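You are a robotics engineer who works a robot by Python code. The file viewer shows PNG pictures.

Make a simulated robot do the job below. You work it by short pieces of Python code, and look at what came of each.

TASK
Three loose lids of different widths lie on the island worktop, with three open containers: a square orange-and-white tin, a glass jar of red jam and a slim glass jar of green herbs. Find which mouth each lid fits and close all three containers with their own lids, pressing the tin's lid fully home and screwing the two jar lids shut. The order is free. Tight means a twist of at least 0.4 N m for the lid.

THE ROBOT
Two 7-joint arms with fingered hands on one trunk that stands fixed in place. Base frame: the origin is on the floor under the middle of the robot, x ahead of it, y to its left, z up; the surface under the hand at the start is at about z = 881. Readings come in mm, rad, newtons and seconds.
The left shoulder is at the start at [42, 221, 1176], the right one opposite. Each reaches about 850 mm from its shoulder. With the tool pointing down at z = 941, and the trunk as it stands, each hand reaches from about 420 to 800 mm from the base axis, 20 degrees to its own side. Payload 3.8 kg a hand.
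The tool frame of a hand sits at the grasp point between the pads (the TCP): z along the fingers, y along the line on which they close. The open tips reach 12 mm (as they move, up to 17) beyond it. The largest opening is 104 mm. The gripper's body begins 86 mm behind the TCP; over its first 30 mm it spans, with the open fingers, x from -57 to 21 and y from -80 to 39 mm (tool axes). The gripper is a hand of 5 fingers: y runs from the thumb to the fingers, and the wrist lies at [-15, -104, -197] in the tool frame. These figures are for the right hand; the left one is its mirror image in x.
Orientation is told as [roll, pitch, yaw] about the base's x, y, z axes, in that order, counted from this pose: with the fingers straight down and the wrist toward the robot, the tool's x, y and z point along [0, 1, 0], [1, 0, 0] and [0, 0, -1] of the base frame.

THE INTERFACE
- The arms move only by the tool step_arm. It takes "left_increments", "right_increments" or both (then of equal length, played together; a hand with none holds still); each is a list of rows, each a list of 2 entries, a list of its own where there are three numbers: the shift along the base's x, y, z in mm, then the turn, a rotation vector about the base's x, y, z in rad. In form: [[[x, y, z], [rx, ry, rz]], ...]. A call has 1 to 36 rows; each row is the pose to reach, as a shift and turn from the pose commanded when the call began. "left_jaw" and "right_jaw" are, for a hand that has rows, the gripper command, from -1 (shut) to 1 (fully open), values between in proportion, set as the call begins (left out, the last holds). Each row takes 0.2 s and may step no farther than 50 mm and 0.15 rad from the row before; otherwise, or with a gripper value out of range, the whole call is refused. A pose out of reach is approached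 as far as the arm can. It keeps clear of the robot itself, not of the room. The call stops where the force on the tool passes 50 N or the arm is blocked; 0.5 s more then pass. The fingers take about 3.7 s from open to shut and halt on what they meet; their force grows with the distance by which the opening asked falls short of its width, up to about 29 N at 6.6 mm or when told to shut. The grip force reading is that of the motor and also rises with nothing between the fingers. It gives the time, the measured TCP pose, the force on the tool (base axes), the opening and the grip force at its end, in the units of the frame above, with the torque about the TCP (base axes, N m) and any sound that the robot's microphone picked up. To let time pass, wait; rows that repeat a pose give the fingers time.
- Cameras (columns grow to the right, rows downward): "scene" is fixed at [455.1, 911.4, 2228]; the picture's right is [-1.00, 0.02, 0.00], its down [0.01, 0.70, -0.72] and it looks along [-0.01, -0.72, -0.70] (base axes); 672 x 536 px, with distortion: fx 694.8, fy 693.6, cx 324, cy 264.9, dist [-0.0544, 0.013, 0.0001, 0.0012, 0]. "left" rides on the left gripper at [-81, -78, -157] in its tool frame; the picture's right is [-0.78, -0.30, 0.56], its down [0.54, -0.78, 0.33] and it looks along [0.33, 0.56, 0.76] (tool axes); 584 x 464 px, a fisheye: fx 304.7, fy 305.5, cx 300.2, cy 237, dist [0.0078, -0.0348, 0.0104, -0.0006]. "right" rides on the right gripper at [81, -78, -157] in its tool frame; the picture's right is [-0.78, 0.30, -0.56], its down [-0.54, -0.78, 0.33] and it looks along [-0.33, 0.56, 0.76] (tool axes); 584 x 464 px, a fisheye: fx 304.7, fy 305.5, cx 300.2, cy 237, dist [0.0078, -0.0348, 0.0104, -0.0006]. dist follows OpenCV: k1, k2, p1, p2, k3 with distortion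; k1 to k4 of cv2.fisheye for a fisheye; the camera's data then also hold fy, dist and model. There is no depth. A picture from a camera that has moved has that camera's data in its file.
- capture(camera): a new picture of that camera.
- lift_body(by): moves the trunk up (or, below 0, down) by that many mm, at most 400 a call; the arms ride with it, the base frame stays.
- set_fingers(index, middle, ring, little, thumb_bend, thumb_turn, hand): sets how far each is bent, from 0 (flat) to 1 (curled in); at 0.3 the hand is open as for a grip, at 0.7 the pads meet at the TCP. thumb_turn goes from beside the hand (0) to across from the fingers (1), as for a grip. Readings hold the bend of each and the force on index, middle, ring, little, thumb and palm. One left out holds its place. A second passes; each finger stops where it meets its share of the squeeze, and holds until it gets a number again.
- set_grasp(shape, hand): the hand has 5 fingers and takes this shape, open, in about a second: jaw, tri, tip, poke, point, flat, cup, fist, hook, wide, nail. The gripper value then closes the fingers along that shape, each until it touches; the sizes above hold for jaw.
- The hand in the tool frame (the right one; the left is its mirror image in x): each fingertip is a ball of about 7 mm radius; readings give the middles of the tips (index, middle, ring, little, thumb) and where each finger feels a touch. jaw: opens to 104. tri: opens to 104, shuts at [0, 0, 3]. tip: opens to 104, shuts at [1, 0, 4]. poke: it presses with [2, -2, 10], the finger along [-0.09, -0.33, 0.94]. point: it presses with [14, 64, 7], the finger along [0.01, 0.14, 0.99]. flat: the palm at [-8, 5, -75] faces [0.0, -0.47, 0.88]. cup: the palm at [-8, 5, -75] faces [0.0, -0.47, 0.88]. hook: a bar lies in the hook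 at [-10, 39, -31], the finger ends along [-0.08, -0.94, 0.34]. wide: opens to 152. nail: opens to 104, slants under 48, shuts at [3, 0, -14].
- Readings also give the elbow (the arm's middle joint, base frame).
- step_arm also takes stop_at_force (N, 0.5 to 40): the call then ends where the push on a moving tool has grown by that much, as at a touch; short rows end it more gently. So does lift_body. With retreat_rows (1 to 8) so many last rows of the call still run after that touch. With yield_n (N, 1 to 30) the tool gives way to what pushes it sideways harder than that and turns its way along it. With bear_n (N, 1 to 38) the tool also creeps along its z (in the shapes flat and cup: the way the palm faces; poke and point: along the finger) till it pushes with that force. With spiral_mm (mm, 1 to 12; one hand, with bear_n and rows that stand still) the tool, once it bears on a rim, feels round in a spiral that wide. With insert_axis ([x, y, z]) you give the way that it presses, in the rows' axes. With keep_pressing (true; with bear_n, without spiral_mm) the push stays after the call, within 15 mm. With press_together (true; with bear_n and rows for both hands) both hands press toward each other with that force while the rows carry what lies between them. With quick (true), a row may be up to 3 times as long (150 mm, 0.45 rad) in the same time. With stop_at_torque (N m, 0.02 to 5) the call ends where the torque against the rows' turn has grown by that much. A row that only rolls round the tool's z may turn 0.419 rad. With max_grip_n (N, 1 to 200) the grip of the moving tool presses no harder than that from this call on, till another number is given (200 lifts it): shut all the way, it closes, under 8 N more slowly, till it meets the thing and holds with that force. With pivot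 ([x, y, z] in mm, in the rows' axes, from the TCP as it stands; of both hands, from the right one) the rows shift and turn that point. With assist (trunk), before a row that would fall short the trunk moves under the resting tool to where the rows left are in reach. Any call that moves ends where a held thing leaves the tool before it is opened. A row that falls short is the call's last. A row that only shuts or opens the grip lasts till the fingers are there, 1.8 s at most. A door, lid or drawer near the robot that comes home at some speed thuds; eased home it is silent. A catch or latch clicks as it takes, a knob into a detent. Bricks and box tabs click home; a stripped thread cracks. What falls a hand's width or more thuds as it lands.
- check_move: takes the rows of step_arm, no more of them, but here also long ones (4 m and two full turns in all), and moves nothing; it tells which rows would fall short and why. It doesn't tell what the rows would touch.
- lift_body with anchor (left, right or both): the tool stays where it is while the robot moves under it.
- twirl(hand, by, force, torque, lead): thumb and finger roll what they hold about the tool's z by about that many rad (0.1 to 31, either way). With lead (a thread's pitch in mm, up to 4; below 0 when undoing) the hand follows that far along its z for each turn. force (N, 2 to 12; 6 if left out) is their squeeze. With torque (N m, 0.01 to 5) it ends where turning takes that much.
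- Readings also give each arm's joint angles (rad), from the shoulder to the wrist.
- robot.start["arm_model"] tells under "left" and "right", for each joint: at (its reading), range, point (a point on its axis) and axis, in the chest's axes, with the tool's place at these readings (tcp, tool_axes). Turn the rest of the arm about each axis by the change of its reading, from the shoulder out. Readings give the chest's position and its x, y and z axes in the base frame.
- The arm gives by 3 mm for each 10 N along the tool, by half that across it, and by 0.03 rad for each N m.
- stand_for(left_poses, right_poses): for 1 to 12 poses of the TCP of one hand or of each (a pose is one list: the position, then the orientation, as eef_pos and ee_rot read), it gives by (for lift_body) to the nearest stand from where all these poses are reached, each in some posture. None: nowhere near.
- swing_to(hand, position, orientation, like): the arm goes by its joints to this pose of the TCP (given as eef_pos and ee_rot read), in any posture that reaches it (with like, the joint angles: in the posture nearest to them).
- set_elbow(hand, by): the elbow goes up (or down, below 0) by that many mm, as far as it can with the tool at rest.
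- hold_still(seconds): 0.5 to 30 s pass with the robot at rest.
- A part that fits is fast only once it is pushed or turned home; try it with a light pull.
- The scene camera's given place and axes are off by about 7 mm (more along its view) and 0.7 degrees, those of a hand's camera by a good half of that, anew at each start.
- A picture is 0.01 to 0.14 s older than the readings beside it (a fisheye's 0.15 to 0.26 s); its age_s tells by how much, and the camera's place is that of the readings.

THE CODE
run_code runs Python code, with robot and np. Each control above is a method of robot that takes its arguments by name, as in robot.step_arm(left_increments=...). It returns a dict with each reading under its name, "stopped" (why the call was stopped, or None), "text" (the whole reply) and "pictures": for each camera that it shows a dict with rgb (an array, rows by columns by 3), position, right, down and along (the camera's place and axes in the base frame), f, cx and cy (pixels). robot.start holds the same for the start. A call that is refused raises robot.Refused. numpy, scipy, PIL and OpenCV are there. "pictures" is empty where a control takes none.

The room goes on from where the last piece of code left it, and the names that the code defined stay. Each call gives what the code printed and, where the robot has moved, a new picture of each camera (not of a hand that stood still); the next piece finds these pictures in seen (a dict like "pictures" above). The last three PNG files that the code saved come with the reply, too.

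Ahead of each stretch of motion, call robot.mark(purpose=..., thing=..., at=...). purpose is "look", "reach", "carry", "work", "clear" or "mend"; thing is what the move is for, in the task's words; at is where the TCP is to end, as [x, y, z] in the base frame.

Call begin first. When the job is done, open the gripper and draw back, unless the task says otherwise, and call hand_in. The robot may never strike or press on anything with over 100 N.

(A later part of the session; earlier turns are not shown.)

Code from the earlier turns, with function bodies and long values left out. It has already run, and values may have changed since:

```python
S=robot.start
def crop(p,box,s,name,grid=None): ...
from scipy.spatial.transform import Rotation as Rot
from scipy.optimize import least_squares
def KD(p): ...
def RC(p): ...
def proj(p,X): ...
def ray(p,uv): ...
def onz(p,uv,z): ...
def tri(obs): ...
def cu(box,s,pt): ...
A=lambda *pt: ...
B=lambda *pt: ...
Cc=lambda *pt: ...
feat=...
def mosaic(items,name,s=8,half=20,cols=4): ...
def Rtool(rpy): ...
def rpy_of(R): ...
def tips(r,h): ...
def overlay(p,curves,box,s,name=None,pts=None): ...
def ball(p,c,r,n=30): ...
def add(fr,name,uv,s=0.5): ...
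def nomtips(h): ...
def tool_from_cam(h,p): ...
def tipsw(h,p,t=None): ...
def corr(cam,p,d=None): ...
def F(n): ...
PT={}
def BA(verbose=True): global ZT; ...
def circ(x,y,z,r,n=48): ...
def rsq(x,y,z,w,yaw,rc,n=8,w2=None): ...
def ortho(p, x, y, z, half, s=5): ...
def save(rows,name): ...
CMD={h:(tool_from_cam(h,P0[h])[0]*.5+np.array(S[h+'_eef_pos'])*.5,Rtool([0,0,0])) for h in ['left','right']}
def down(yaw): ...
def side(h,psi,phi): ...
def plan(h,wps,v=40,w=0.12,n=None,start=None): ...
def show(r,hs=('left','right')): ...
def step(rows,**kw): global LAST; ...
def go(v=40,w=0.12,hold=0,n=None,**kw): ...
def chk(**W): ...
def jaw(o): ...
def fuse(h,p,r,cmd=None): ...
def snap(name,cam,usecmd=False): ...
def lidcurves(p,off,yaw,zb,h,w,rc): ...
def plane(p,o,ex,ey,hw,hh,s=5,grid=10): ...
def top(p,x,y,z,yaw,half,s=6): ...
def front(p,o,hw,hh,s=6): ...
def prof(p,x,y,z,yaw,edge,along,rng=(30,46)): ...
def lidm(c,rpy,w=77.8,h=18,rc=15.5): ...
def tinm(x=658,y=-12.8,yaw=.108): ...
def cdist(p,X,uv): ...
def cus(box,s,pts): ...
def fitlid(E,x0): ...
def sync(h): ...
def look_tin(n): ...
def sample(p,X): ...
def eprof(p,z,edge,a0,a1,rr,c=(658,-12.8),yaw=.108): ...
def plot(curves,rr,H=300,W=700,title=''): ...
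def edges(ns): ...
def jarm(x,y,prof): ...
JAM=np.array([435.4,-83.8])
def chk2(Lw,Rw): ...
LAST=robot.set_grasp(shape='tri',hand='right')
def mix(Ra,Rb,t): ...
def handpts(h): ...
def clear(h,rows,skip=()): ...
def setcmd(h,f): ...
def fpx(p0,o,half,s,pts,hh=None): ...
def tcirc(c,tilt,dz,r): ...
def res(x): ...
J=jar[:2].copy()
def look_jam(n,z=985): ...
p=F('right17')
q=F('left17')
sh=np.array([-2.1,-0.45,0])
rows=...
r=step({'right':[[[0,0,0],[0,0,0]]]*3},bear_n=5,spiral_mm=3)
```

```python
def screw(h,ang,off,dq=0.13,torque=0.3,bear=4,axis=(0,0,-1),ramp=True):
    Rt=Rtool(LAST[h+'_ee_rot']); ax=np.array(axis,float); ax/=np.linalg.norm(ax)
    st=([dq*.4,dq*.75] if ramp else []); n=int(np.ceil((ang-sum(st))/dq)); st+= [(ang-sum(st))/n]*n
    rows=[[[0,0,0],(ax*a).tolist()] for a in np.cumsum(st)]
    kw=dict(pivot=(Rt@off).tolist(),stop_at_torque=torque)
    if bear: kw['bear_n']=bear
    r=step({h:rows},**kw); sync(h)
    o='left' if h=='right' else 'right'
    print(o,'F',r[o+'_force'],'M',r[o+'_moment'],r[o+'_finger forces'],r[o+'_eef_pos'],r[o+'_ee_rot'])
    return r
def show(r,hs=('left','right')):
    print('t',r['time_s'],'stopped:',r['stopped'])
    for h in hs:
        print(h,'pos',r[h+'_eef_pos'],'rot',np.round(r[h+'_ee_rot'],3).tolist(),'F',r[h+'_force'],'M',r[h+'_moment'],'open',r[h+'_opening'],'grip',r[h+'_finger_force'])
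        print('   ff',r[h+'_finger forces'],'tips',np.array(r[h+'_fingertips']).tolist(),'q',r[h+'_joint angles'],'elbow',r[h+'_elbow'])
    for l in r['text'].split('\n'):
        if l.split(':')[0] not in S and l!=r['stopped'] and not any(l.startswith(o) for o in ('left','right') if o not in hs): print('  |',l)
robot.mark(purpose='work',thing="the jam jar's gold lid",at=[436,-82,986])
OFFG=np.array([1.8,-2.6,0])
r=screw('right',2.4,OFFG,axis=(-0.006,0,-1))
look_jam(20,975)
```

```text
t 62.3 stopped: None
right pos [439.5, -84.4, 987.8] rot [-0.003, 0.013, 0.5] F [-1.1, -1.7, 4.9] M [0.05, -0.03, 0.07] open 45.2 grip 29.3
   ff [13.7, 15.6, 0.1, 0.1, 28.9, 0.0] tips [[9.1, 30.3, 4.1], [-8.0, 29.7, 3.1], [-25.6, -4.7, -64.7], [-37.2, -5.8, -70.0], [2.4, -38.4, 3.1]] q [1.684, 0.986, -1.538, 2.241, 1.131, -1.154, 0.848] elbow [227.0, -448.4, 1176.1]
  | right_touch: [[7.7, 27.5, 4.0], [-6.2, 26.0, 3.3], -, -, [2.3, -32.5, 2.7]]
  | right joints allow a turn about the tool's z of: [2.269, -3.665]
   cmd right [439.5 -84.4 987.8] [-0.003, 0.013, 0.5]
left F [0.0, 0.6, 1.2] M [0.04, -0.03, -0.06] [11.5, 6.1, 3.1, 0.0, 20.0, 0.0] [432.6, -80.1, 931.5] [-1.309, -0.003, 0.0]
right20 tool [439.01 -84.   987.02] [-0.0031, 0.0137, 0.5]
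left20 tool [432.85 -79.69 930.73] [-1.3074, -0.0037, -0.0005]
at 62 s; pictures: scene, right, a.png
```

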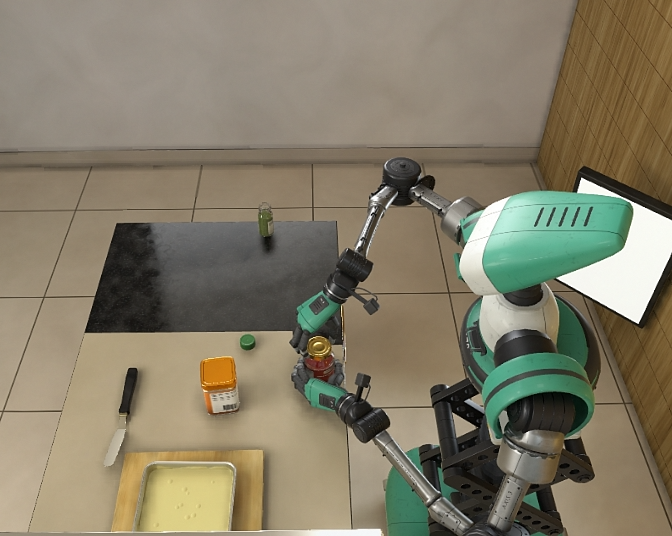

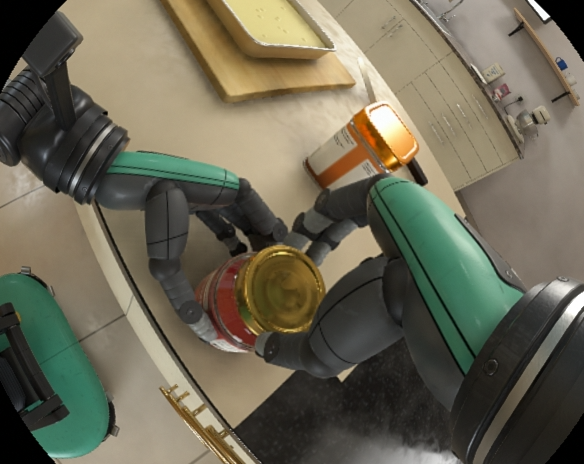

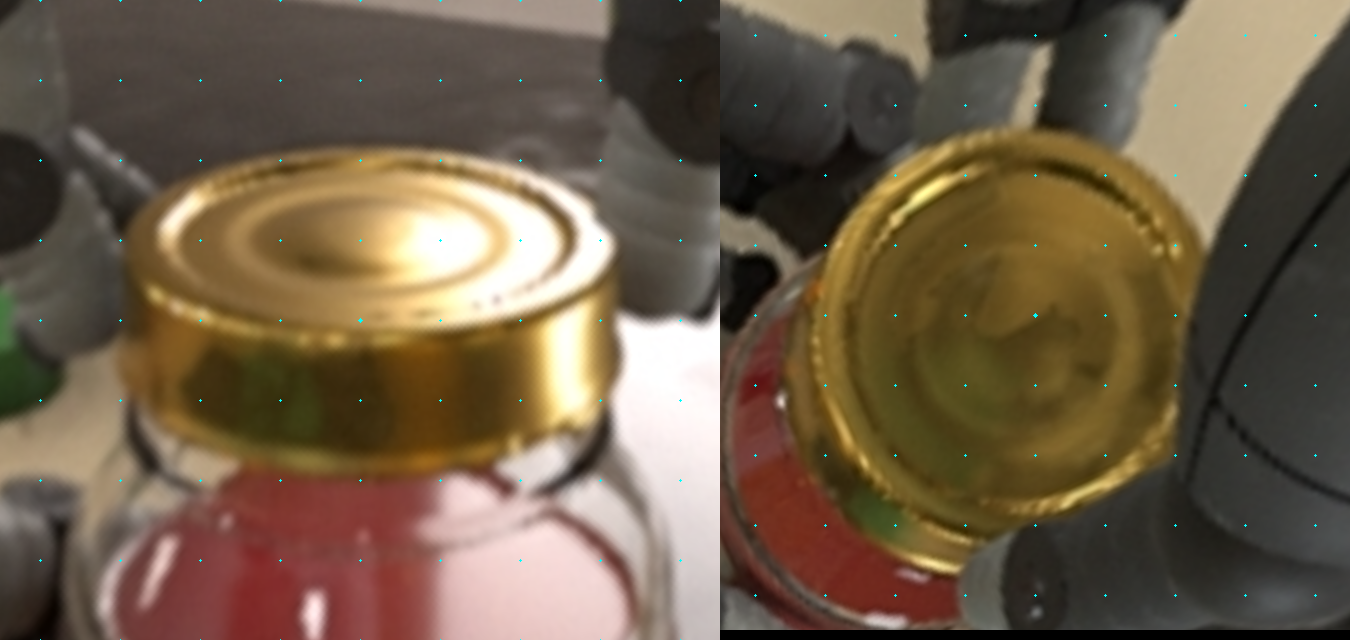

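```python
r=screw('right',2.15,OFFG,axis=(-0.004,0,-1))
look_jam(21,975)
```

```text
t 66.9 stopped: stopped in row 18 (right hand): the torque grew by the amount asked; the commanded pose is now the measured one
right pos [433.4, -86.6, 986.4] rot [-0.01, 0.006, -1.635] F [-1.2, -0.2, 1.3] M [-0.04, -0.06, 0.43] open 44.4 grip 28.7
   ff [13.2, 14.2, 0.0, 0.0, 29.8, 0.1] tips [[9.1, 30.3, 4.1], [-8.0, 29.7, 3.1], [-25.6, -4.7, -64.7], [-37.2, -5.8, -70.0], [-2.1, -36.8, 3.1]] q [1.911, 0.337, -1.794, 1.705, 1.658, -2.03, 2.941] elbow [320.1, -290.0, 1236.5]
  | right_touch: [[9.1, 27.4, 4.4], [-6.4, 27.5, 2.8], -, -, [-1.8, -32.8, 2.2]]
  | right joints allow a turn about the tool's z of: [0.524, -5.76]
   cmd right [433.4 -86.6 986.4] [-0.01, 0.006, -1.635]
left F [0.9, -0.6, 0.5] M [0.01, -0.01, -0.36] [12.4, 7.1, 3.6, 0.0, 21.6, 0.0] [432.5, -80.5, 931.6] [-1.309, -0.005, -0.018]
right21 tool [434.02 -86.07 985.42] [-0.0101, 0.0068, -1.6351]
left21 tool [432.53 -80.71 931.8 ] [-1.3086, -0.0042, -0.0182]
at 67 s; pictures: scene, right, a.png
```

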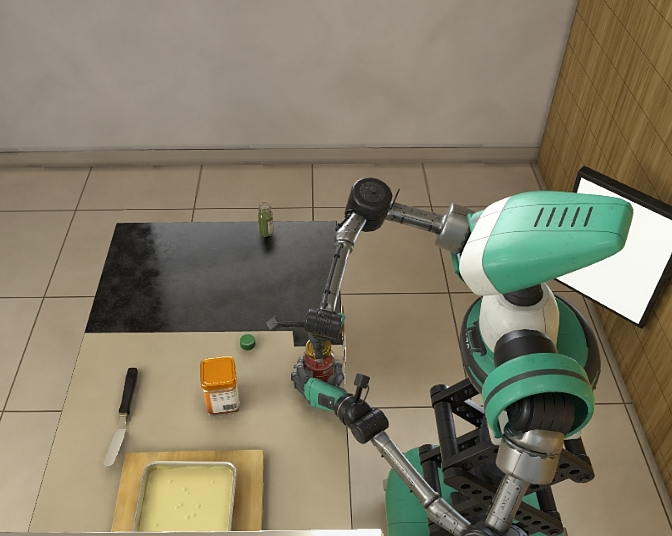

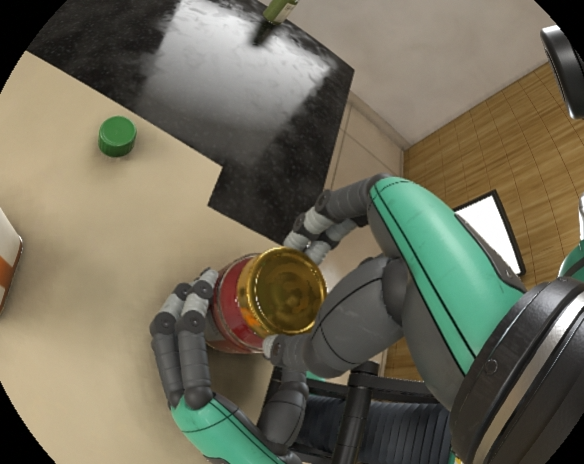

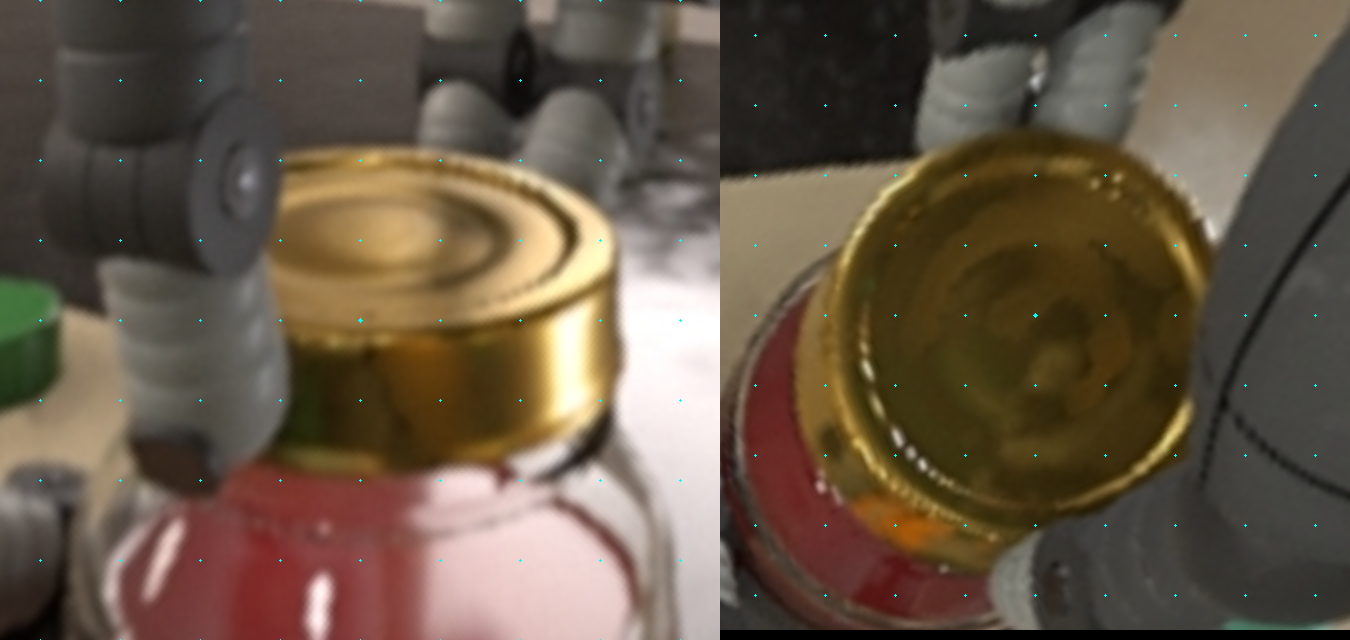

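```python
print(robot.check_move(right_increments=[[[0,0,0],[0,0,-a]] for a in (.1,.2,.3,.4)])['text'])
r=screw('right',0.3,OFFG,dq=0.035,torque=0.33,bear=4,ramp=False)
look_jam(22,975)
```

```text
every row is in reach
right fingertips at the last pose, as now bent (base frame): [[428.0, -118.0, 982.0], [413.0, -110.0, 983.0], [415.0, -72.0, 1051.0], [405.0, -65.0, 1056.0], [449.0, -53.0, 983.0]]
t 70.3 stopped: stopped in row 9 (right hand): the torque grew by the amount asked; the commanded pose is now the measured one
right pos [432.8, -85.2, 985.0] rot [-0.012, 0.006, -1.863] F [-3.1, -0.7, 2.3] M [0.0, -0.01, 0.68] open 44.8 grip 29.0
   ff [14.9, 12.6, 0.0, 0.1, 28.6, 0.0] tips [[7.0, 31.5, 4.6], [-8.7, 29.3, 3.2], [-25.6, -4.7, -64.7], [-37.2, -5.8, -70.0], [1.5, -36.7, 3.2]] q [2.241, 0.159, -2.196, 1.613, 2.089, -1.738, 3.0] elbow [298.7, -242.0, 1316.4]
  | right_touch: [[6.9, 27.6, 3.4], [-6.7, 25.9, 2.8], -, -, [1.3, -33.7, 2.1]]
  | right joints allow a turn about the tool's z of: [0.349, -5.934]
   cmd right [432.8 -85.2 985. ] [-0.012, 0.006, -1.863]
left F [3.3, -0.2, 2.1] M [0.0, -0.03, -0.6] [13.6, 7.8, 2.9, 0.0, 21.2, 0.0] [432.3, -80.1, 931.5] [-1.307, -0.004, -0.045]
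right22 tool [432.82 -84.91 984.95] [-0.0108, 0.0062, -1.8637]
left22 tool [432.04 -79.21 931.7 ] [-1.3061, -0.0043, -0.0448]
at 70 s; pictures: scene, right, a.png
```

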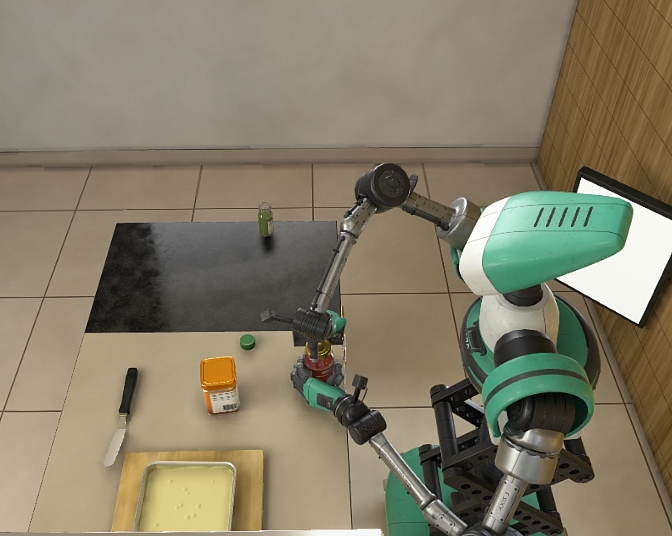

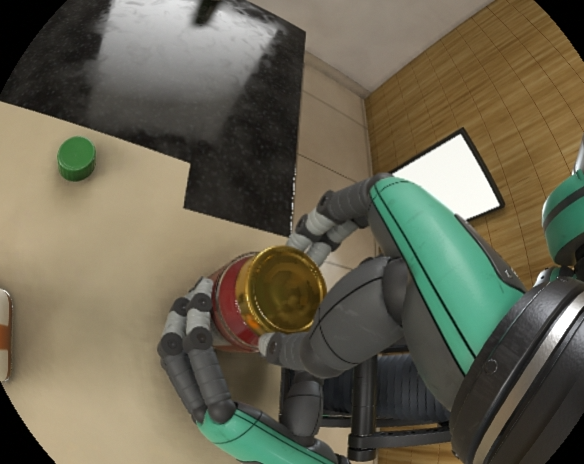

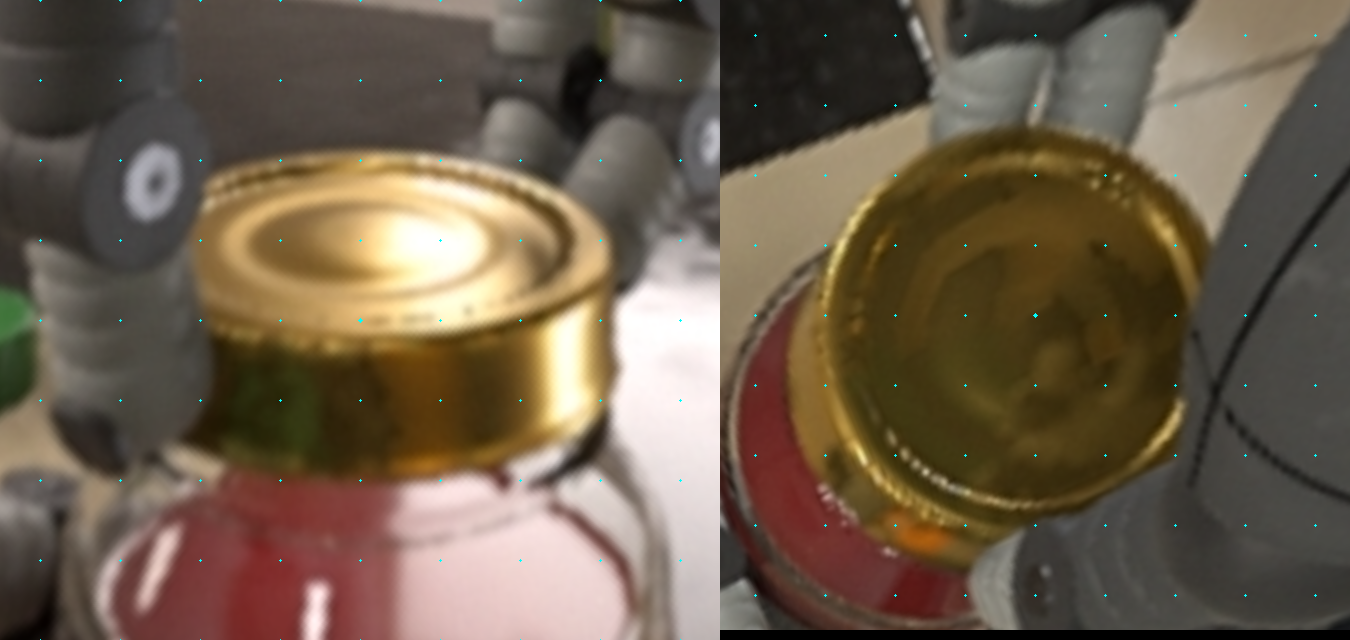

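```python
robot.mark(purpose='clear',thing="the closed jam jar",at=[440,-100,1050])
r=step({'right':[[[0,0,0],[0,0,0]]]*2},right_jaw=jaw(80))
sync('right');sync('left')
Hb,_=tri([(F('scene0'),feat['herb']['scene']),(F('right0'),feat['herb']['right'])]); print(Hb)
HP=[(983,15.5),(965,15.5),(950,20.5),(884,20.5)]
save([[front(F(f),(Hb[0],Hb[1],935),40,75,4) for f in ['scene0','right0','left12','left14','right21']]],'a.png')
def prechk(Lw,Rw):
    n=max(len(Lw),len(Rw)); out={}
    for h,W in (('left',Lw),('right',Rw)):
        if not W: continue
        W=W+[W[-1]]*(n-len(W))
        out[h+'_increments']=[[(np.array(p,float)-CMD[h][0]).tolist(),Rot.from_matrix(R@CMD[h][1].T).as_rotvec().tolist()] for p,R in W]
    return [l for l in robot.check_move(**out)['text'].split('\n') if 'fingertips' not in l]
Ra=CMD['right'][1]
for psi in [0,15,30,45]:
    RR=side('right',psi,15); hp=np.r_[Hb[:2],930]-RR@[0,2,4]
    Rw=[((440,-100,1050),Ra),((480,-400,1060),mix(Ra,RR,.5)),(hp-RR[:,2]*70,RR),(hp,RR),(hp+[0,0,25],RR),((445,-205,955),side('right',85,15)),((445,-205,931),side('right',85,15))]
    print(psi,prechk([],Rw))
```

```text
t 71.9 stopped: None
right pos [433.6, -84.9, 983.9] rot [-0.011, 0.006, -1.886] F [-0.1, 0.2, -0.2] M [0.02, 0.03, -0.02] open 79.6 grip 0.0
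   ff [0.0, 0.0, 0.1, 0.1, 0.0, 0.0] tips [[9.0, 47.2, 4.1], [-9.6, 46.8, 4.3], [-25.0, -7.3, -56.1], [-36.3, -7.9, -62.0], [0.4, -47.9, 2.8]] q [2.238, 0.157, -2.197, 1.602, 2.098, -1.742, 3.012] elbow [297.5, -246.3, 1311.5]
  | right_mean force: [-0.91, -0.07, 0.68]
  | right joints allow a turn about the tool's z of: [0.349, -5.934]
   cmd right [432.8 -85.2 985. ] [-0.012, 0.006, -1.863]
[ 578.58 -593.96  983.92]
0 ['right hand would fall short: row 3, 4, 5, 6 (row 3: joint 3, 7 at its end (1 is at the shoulder); short by 31.0 mm and 0.105 rad; another posture of the arm reaches the last pose; with assist the robot looks for a place from which the rows are in reach)']
15 ['right hand would fall short: row 3, 4, 5, 6 (row 3: joint 3, 7 at its end (1 is at the shoulder); short by 11.0 mm and 0.035 rad; another posture of the arm reaches the last pose; with assist the robot looks for a place from which the rows are in reach)']
30 ['every row is in reach']
45 ['right hand would fall short: row 3, 4, 5, 6, 7 (row 3: joint 3, 5 at its end (1 is at the shoulder); short by 46.0 mm and 0.14 rad; another posture of the arm reaches the last pose; with assist the robot looks for a place from which the rows are in reach)']
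at 72 s; pictures: scene, right, a.png
```

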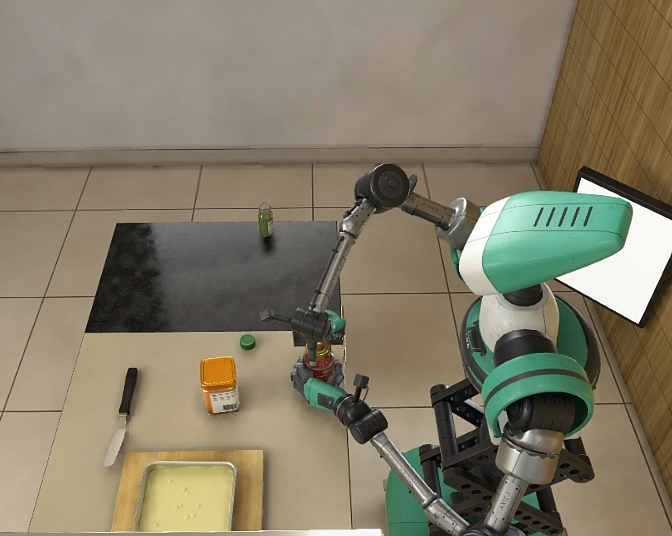

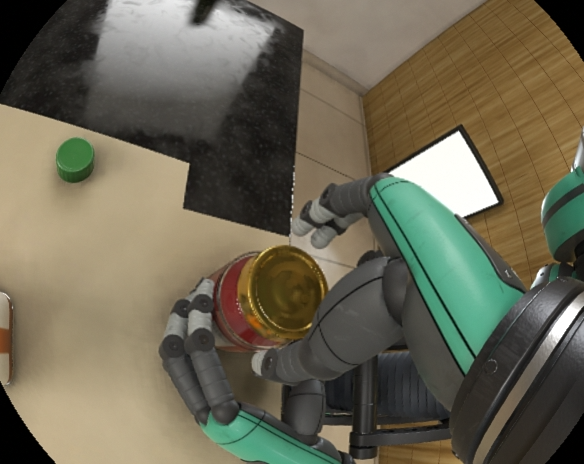

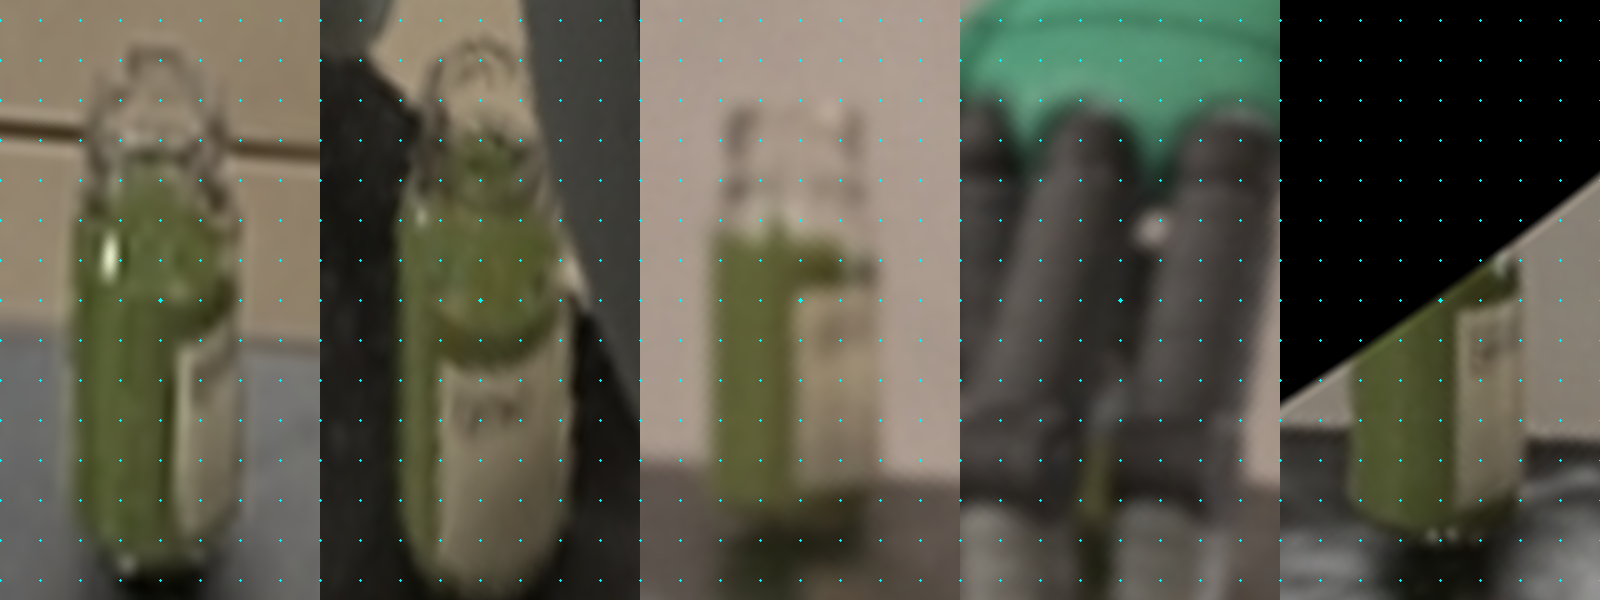

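```python
AM=S['arm_model']
def fk(h,q,r=None):
    r=r or LAST; m=AM[h]; R=np.eye(3); t=np.zeros(3); pts=[]
    for i in range(7):
        P=np.array(m['point'][i]); a=np.array(m['axis'][i]); pts.append(R@P+t)
        Ri=Rot.from_rotvec(a/np.linalg.norm(a)*(q[i]-m['at'][i])).as_matrix()
        t=t+R@(P-Ri@P); R=R@Ri
    Cx=np.array(r['chest axes']).T; c=np.array(r['chest position'])
    return c+Cx@(R@m['tcp']+t),Cx@R@np.array(m['tool_axes']).T,c+np.array(pts)@Cx.T
for h in ['left','right']:
    p_,R_,pts=fk(h,LAST[h+'_joint angles']); print(p_,rpy_of(R_),LAST[h+'_eef_pos'],LAST[h+'_ee_rot'],pts[3])
def ik(h,p,R,q0,w=1.0):
    rg=np.array(AM[h]['range']); q0=np.clip(q0,rg[:,0]+1e-3,rg[:,1]-1e-3)
    def f(q):
        a,b,_=fk(h,q); return np.r_[a-p,200*Rot.from_matrix(b@R.T).as_rotvec(),w*(q-q0)]
    s=least_squares(f,q0,bounds=(rg[:,0],rg[:,1])); return s.x,np.linalg.norm(s.fun[:6])
qm=np.array([0.45,0.7,-0.6,2.0,2.4,-0.4,1.5])
for psi in [0,15,30,45]:
  for phi in [15,25]:
    RR=side('right',psi,phi); hp=np.r_[Hb[:2],930]-RR@[0,2,4]
    for nm,pp in (('pre',hp-RR[:,2]*70),('at',hp)):
        q,e=ik('right',pp,RR,qm); print(psi,phi,nm,q,round(e,1),fk('right',q)[2][3])
for xy,psi in [((445,-205),85),((470,-205),70),((500,-200),60)]:
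    q,e=ik('right',np.r_[xy,931],side('right',psi,15),qm); print(xy,psi,q,round(e,1),fk('right',q)[2][3])
```

```text
[433.34 -80.44 930.87] [-1.31 -0.01 -0.03] [433.6, -80.7, 931.1] [-1.308, -0.01, -0.029] [128.04 371.9  938.19]
[434.67 -85.24 985.24] [-0.01  0.01 -1.88] [433.6, -84.9, 983.9] [-0.011, 0.006, -1.886] [ 300.64 -243.21 1314.87]
0 15 pre [ 0.13  0.15  0.72  1.84  0.16 -0.59  1.36] 0.0 [  72.22 -283.85  890.12]
0 15 at [ 0.33  0.16  0.66  1.59  0.02 -0.5   1.37] 0.0 [ 129.24 -284.75  902.03]
0 25 pre [ 0.01  0.46  0.56  1.88  0.06 -0.83  1.71] 0.0 [  41.55 -365.41  919.75]
0 25 at [ 0.16  0.57  0.35  1.62 -0.07 -0.75  1.92] 0.0 [  83.22 -386.67  936.25]
15 15 pre [-0.11  0.57  0.65  1.66  0.8  -0.43  1.21] 0.0 [  14.18 -393.01  939.2 ]
15 15 at [ 0.12  0.55  0.48  1.49  0.63 -0.4   1.26] 0.0 [  72.27 -385.02  933.56]
15 25 pre [-0.12  0.68  0.63  1.72  0.64 -0.63  1.38] 0.0 [  16.59 -419.15  960.32]
15 25 at [ 0.09  0.7   0.39  1.54  0.48 -0.55  1.49] 0.0 [  65.73 -418.22  958.95]
30 15 pre [-0.18  0.88  0.54  1.36  1.91 -0.42  0.36] 0.0 [  18.6  -456.49 1001.64]
30 15 at [ 0.03  0.94  0.23  1.28  1.94 -0.27  0.38] 0.0 [  57.89 -461.63 1007.61]
30 25 pre [-0.3   1.04  0.55  1.44  1.61 -0.41  0.74] 0.0 [  12.43 -480.98 1042.26]
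30 25 at [-0.05  1.33 -0.08  1.35  1.87 -0.07  0.8 ] 0.0 [  61.03 -504.   1098.68]
45 15 pre [ 0.2   1.04  0.24  0.87  2.34 -0.83 -0.11] 0.0 [  85.3  -476.52 1036.75]
45 15 at [ 0.3   0.97  0.11  0.93  2.28 -0.69 -0.08] 0.0 [ 103.42 -463.39 1020.76]
45 25 pre [ 0.1   1.14  0.25  1.01  2.18 -0.74  0.05] 0.0 [  70.94 -489.29 1059.04]
45 25 at [ 0.26  1.09  0.01  1.04  2.17 -0.6   0.07] 0.0 [  92.38 -480.7  1047.22]
(445, -205) 85 [-0.26  0.79  0.16  1.99  1.97 -0.67  0.17] 0.0 [  -2.45 -432.04  976.37]
(470, -205) 70 [-0.34  0.96  0.04  2.11  1.71 -0.19  0.55] 0.0 [  -1.63 -461.95 1013.59]
(500, -200) 60 [-0.22  0.57  0.07  2.13  0.92 -0.41  1.06] 0.0 [  -9.03 -379.69  933.96]
at 72 s; pictures: none, as the robot has not moved
```

```python
PSI=22
RR=side('right',PSI,15); hp=np.r_[Hb[:2]+[.7,0],930]-RR@[0,1,4]
pre=hp-RR[:,2]*85+[0,0,25]; Rpre=side('right',PSI,22)
qe,e=ik('right',pre,Rpre,np.array([0.1,0.75,0.2,1.7,0.9,-0.5,1.2])); print(pre,qe,e)
up=(np.array([438,-130,1050.]),down(-1.6))
qs,e=ik('right',*up,np.array(LAST['right_joint angles'])); print(qs,e)
for t in np.linspace(0,1,11):
    p_,R_,pts=fk('right',qs+(qe-qs)*t); X=p_+handpts('right')@R_.T
    print(round(t,1),p_,'z',R_[:,2],'low',X[:,2].min().round(),'elbow',pts[3])
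```

```text
[ 499.19 -625.24  978.03] [-0.19  0.75  0.71  1.63  1.08 -0.58  1.03] 0.006376166337989231
[ 2.42  0.33 -2.18  1.78  1.97 -1.78  2.73] 0.00262271953275721
0.0 [ 438. -130. 1050.] z [-0. -0. -1.] low 1039.0 elbow [ 265.78 -292.66 1353.05]
0.1 [ 424.54  -28.91 1020.07] z [-0.16  0.3  -0.94] low 983.0 elbow [ 298.82 -301.07 1295.82]
0.2 [ 414.49   51.04 1028.87] z [-0.3   0.57 -0.77] low 972.0 elbow [ 316.46 -311.59 1233.66]
0.3 [ 427.14   95.08 1063.1 ] z [-0.37  0.77 -0.53] low 984.0 elbow [ 318.17 -324.19 1170.15]
0.4 [ 468.79   93.54 1100.14] z [-0.33  0.9  -0.28] low 1008.0 elbow [ 304.04 -338.66 1109.  ]
0.5 [ 530.25   43.4  1118.28] z [-0.19  0.98 -0.08] low 1024.0 elbow [ 274.97 -354.57 1054.03]
0.6 [ 591.04  -51.4  1106.14] z [0.03 1.   0.04] low 1012.0 elbow [ 232.85 -371.38 1008.94]
0.7 [ 628.12 -180.89 1067.12] z [0.29 0.95 0.05] low 975.0 elbow [ 180.63 -388.43  977.01]
0.8 [ 625.17 -330.74 1017.78] z [ 0.55  0.83 -0.03] low 931.0 elbow [ 122.3  -405.08  960.64]
0.9 [ 578.74 -484.38  981.13] z [ 0.75  0.63 -0.19] low 904.0 elbow [  62.56 -420.71  960.94]
1.0 [ 499.2  -625.24  978.03] z [ 0.86  0.35 -0.37] low 920.0 elbow [   6.34 -434.79  977.48]
at 72 s; pictures: none, as the robot has not moved
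```

```python
def cm(h,W,**k):
    rows=plan(h,W,**k); t=robot.check_move(**{h+'_increments':rows})['text'].split('\n')[0]; return len(rows),t
for PSI in [20,28]:
  for ymid,tm in [(-0.6,20),(-0.9,35),(-0.3,30)]:
    RR=side('right',PSI,15); hp=np.r_[Hb[:2]+[.7,0],930]-RR@[0,1,4]
    W=[((434,-88,1025),down(-1.83)),((440,-280,1050),side('right',np.degrees(ymid)+90,90-tm)),((455,-540,1000),side('right',PSI+8,30)),(hp-RR[:,2]*100+[0,0,5],side('right',PSI,18)),(hp-RR[:,2]*55,RR),(hp,RR)]
    print(PSI,ymid,tm,cm('right',W))
```

```text
20 -0.6 20 (32, 'right hand would fall short: row 28, 29, 30, 31, 32 (row 28: joint 1, 3 at its end (1 is at the shoulder); short by 6.0 mm and 0.0 rad; another posture of the arm reaches the last pose; with assist the robot looks for a place from which the rows are in reach)')
20 -0.9 35 (28, 'right hand would fall short: row 13, 14, 15 (row 13: joint 4 at its end (1 is at the shoulder); short by 26.0 mm and 0.07 rad; another posture of the arm reaches the last pose; with assist the robot looks for a place from which the rows are in reach)')
Traceback (most recent call last):
  File "code47", line 8, in <module>
    print(PSI,ymid,tm,cm('right',W))
                      ~~^^^^^^^^^^^
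  File "code47", line 3, in cm
    rows=plan(h,W,**k); t=robot.check_move(**{h+'_increments':rows})['text'].split('\n')[0]; return len(rows),t
                          ~~~~~~~~~~~~~~~~^^^^^^^^^^^^^^^^^^^^^^^^^^
Refused: the rows must be a list of 1 to 36 entries
at 72 s; pictures: scene
```

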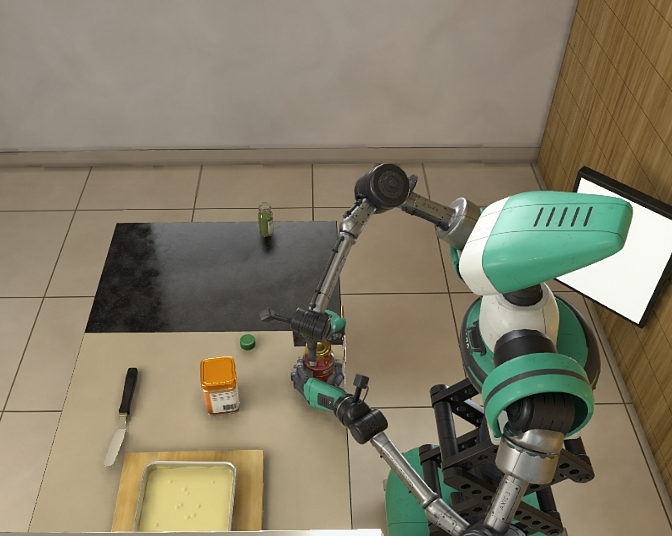

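```python
def swivel(h,q):
    _,_,P=fk(h,q); s,e,w=P[1],P[3],P[5]; a=(w-s)/np.linalg.norm(w-s); d=np.array([0,0,-1.]); d-=a*(d@a); d/=np.linalg.norm(d); o=np.cross(a,d)*(1 if h=='left' else -1)
    return np.arctan2((e-s)@o,(e-s)@d)
def iks(h,p,R,sw,q0):
    rg=np.array(AM[h]['range']); q0=np.clip(q0,rg[:,0]+1e-3,rg[:,1]-1e-3)
    def f(q):
        a,b,_=fk(h,q); return np.r_[a-p,200*Rot.from_matrix(b@R.T).as_rotvec(),50*(swivel(h,q)-sw),.2*(q-q0)]
    s=least_squares(f,q0,bounds=(rg[:,0],rg[:,1])); return s.x,np.linalg.norm(s.fun[:7])
q0=np.array(LAST['right_joint angles']); sw0=swivel('right',q0); print(np.degrees([sw0,swivel('right',S['right_joint angles']),swivel('left',LAST['left_joint angles']),swivel('right',qe)]))
PSI=25
RR=side('right',PSI,15); hp=np.r_[Hb[:2]+[.7,0],930]-RR@[0,1,4]; pre=hp-RR[:,2]*90+[0,0,25]; Rpre=side('right',PSI,22)
for mid,Rm in [((470,-300,1060),down(-1.3)),((460,-420,1070),down(-1.15)),((470,-420,1060),side('right',20,70))]:
    qs,e=iks('right',np.array(mid,float),Rm,sw0,q0); print(mid,qs,round(e,1))
    for swe in [45,65,85]:
        qe2,e=iks('right',pre,Rpre,np.radians(swe),qe)
        T=[fk('right',qs+(qe2-qs)*t) for t in np.linspace(0,1,7)]
        print('  ',swe,qe2,round(e,1),[a[0].round().astype(int).tolist() for a in T[1:-1]])
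```

```text
[132.56  52.03  43.42  45.77]
(470, -300, 1060) [ 2.71  0.7  -2.57  1.97  1.65 -1.53  2.17] 1.9
   45 [-0.16  0.77  0.73  1.57  1.24 -0.61  0.86] 0.0 [[493, -121, 1024], [499, -5, 1053], [548, -8, 1104], [618, -143, 1101], [620, -376, 1032]]
   65 [-0.43  0.96  0.7   1.57  1.39 -0.39  0.98] 0.0 [[488, -122, 1004], [498, -18, 1019], [553, -38, 1047], [611, -185, 1025], [595, -409, 975]]
   85 [-0.78  1.16  0.78  1.57  1.58 -0.15  1.06] 0.0 [[480, -118, 985], [493, -27, 989], [552, -77, 994], [590, -247, 956], [558, -460, 930]]
(460, -420, 1070) [ 2.78  1.16 -2.57  1.96  1.3  -1.64  1.74] 24.0
   45 [-0.16  0.77  0.73  1.57  1.24 -0.61  0.86] 0.0 [[531, -303, 1068], [568, -197, 1071], [597, -157, 1089], [628, -225, 1089], [618, -401, 1039]]
   65 [-0.43  0.96  0.7   1.57  1.39 -0.39  0.98] 0.0 [[525, -305, 1042], [560, -212, 1028], [589, -187, 1028], [614, -261, 1018], [595, -427, 985]]
   85 [-0.78  1.16  0.78  1.57  1.58 -0.15  1.06] 0.0 [[518, -303, 1018], [547, -222, 988], [573, -220, 974], [588, -310, 957], [563, -467, 944]]
(470, -420, 1060) [ 2.82  1.4  -2.57  2.12  1.06 -1.56  1.97] 36.0
   45 [-0.16  0.77  0.73  1.57  1.24 -0.61  0.86] 0.0 [[534, -347, 1086], [576, -259, 1101], [605, -209, 1115], [629, -253, 1112], [619, -408, 1059]]
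   65 [-0.43  0.96  0.7   1.57  1.39 -0.39  0.98] 0.0 [[529, -348, 1060], [567, -273, 1055], [595, -237, 1053], [615, -285, 1041], [598, -428, 1005]]
   85 [-0.78  1.16  0.78  1.57  1.58 -0.15  1.06] 0.0 [[522, -347, 1035], [553, -285, 1013], [576, -267, 999], [590, -325, 982], [569, -460, 963]]
at 72 s; pictures: none, as the robot has not moved
```

```python
Rmid=side('right',35,68); mid=np.array([475,-370,1045.])
W=[((434,-88,1025),down(-1.83)),((452,-190,1052),side('right',5,84)),(mid,Rmid)]
print(cm('right',W,v=36))
q=q0
for sw in [120,100,80,60,45]:
    q,e=iks('right',mid,Rmid,np.radians(sw),q); print(sw,q,round(e,1),fk('right',q)[2][3])
rows=plan('right',W,v=36); clear('right',rows[1:])
if cm('right',W,v=36)[1].startswith('every'):
    robot.mark(purpose='clear',thing="the closed jam jar",at=mid.tolist())
    r=step({'right':rows,'left':[[[0,0,0],[0,0,0]]]*len(rows)},left_jaw=jaw(92))
```

```text
(12, 'every row is in reach')
120 [ 2.81  1.48 -2.57  2.21  1.02 -1.4   1.84] 26.9 [  84.47 -510.48 1203.7 ]
100 [ 2.82  1.54 -2.57  2.23  1.   -1.4   1.8 ] 11.0 [  76.39 -512.62 1187.84]
80 [ 2.84  1.61 -2.57  2.25  0.97 -1.41  1.76] 4.7 [  68.09 -513.66 1169.95]
60 [ 2.87  1.69 -2.57  2.27  0.95 -1.42  1.71] 20.2 [  59.65 -513.15 1149.43]
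45 [ 2.89  1.75 -2.57  2.28  0.92 -1.44  1.66] 31.8 [  53.34 -511.32 1131.72]
{'tin': 137, 'jam': 20, 'herb': 148, 'table': 129}
t 74.8 stopped: None
right pos [475.9, -372.5, 1047.2] rot [0.385, -0.004, -0.953] F [0.0, 0.4, 0.2] M [0.02, 0.0, -0.01] open 79.6 grip 0.1
   ff [0.0, 0.0, 0.0, 0.0, 0.0, 0.1] tips [[9.0, 47.2, 4.1], [-9.6, 46.8, 4.3], [-24.9, -6.8, -54.9], [-36.3, -7.9, -62.0], [0.4, -47.9, 2.8]] q [2.398, 1.583, -2.126, 2.239, 0.986, -1.4, 1.763] elbow [67.3, -513.4, 1177.2]
left pos [433.4, -80.5, 931.1] rot [-1.309, -0.005, -0.027] F [-0.2, 0.5, -0.2] M [0.04, -0.02, -0.01] open 92.4 grip 0.0
   ff [0.0, 0.0, 0.1, 0.1, 0.0, 0.0] tips [[-6.5, 53.3, 3.4], [10.9, 52.8, 3.9], [27.2, 53.5, 0.1], [42.4, 51.7, -16.4], [-0.1, -53.6, 3.0]] q [0.372, 0.616, -0.822, 2.054, -2.545, 0.368, -1.716] elbow [125.0, 371.7, 937.9]
  | left joints allow a turn about the tool's z of: [2.443, -5.061]
  | right joints allow a turn about the tool's z of: [1.571, -4.189]
   cmd right [ 475. -370. 1045.] [0.384, 0.0, -0.96]
   cmd left [433.6 -80.7 931.1] [-1.308, -0.01, -0.029]
at 75 s; pictures: scene, right, left
```

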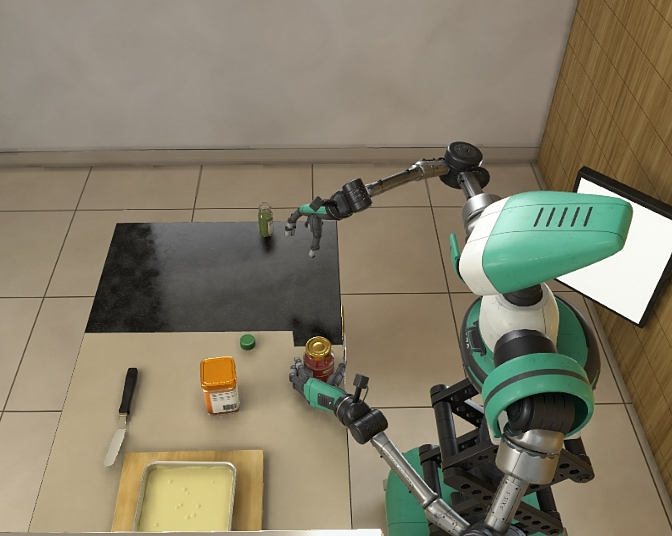

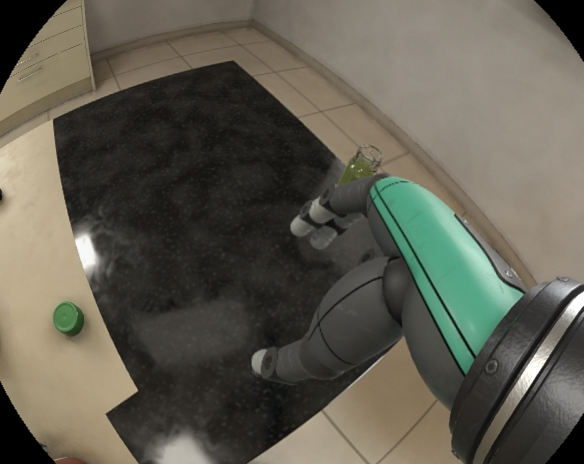

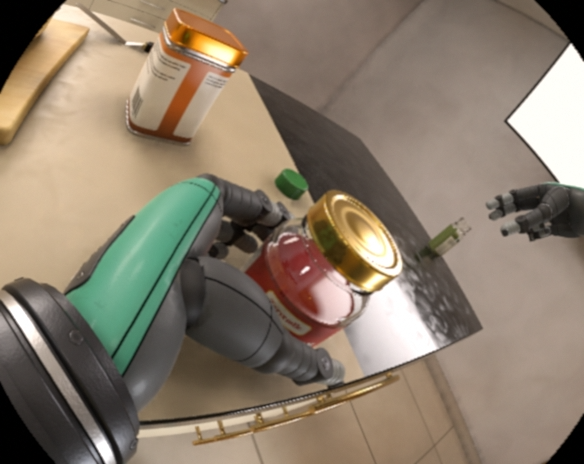

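```python
p=snap('right23','right'); snap('left23','left'); snap('scene23','scene')
q0=np.array(LAST['right_joint angles'])
for PSI,back,upz,phi in [(25,90,25,22),(20,100,30,22),(15,100,30,22)]:
  RR=side('right',PSI,15); hp=np.r_[Hb[:2]+[.7,0],930]-RR@[0,1,4]; pre=hp-RR[:,2]*back+[0,0,upz]; Rpre=side('right',PSI,phi)
  for swe in [35,50]:
    qe2,e=iks('right',pre,Rpre,np.radians(swe),qe)
    T=[fk('right',q0+(qe2-q0)*t) for t in np.linspace(0,1,21)]
    X=np.vstack([a[0]+handpts('right')@a[1].T for a in T])
    print(PSI,swe,qe2,round(e,1),[a[0].round().astype(int).tolist() for a in T[2::3]],'low',X[:,2].min().round(),'herb',np.maximum(np.hypot(X[:,0]-579,X[:,1]+594)-21,X[:,2]-985).min().round())
save([[front(p,(Hb[0],Hb[1],960),40,50,6),top(p,Hb[0],Hb[1],983,0,40,6),front(F('left23'),(*J,965),45,45,6)]],'a.png')
mosaic([(p,proj(p,PT[n])[0]) for n in ['n1','n2','f1','f2','green']]+[(F('right21'),proj(F('right21'),PT[n])[0]) for n in ['n1','n2','f3','green']],'b.png',s=7,half=20,cols=5)
```

```text
right23 tool [ 475.59 -372.5  1047.53] [0.3843, -0.0037, -0.9524]
left23 tool [432.53 -80.16 931.22] [-1.3087, -0.0045, -0.028]
25 35 [-0.05  0.67  0.77  1.57  1.16 -0.72  0.79] 0.0 [[507, -354, 1076], [550, -301, 1112], [582, -251, 1141], [609, -245, 1159], [627, -312, 1146], [607, -452, 1082], [497, -631, 979]] low 921.0 herb 8.0
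25 50 [-0.22  0.82  0.72  1.57  1.28 -0.56  0.89] 0.0 [[504, -354, 1065], [544, -307, 1086], [577, -263, 1101], [603, -259, 1108], [620, -321, 1094], [599, -454, 1044], [497, -631, 979]] low 921.0 herb -3.0
20 35 [-0.1   0.62  0.8   1.7   0.98 -0.71  0.99] 0.0 [[507, -349, 1077], [550, -288, 1114], [580, -231, 1143], [604, -223, 1164], [622, -294, 1153], [602, -441, 1088], [485, -627, 987]] low 929.0 herb 13.0
20 50 [-0.29  0.77  0.76  1.7   1.03 -0.55  1.16] 0.0 [[505, -351, 1067], [546, -297, 1089], [578, -248, 1105], [603, -242, 1114], [618, -308, 1099], [593, -447, 1049], [485, -627, 987]] low 929.0 herb -0.0
15 35 [-0.13  0.58  0.78  1.79  0.76 -0.7   1.2 ] 0.0 [[509, -347, 1078], [552, -279, 1115], [581, -217, 1145], [604, -207, 1167], [622, -279, 1157], [602, -430, 1089], [482, -619, 987]] low 929.0 herb 13.0
15 50 [-0.32  0.74  0.74  1.79  0.75 -0.56  1.44] 0.0 [[507, -350, 1069], [550, -293, 1092], [581, -240, 1109], [605, -233, 1118], [619, -300, 1102], [593, -440, 1049], [482, -619, 987]] low 929.0 herb 6.0
at 75 s; pictures: a.png, b.png
```

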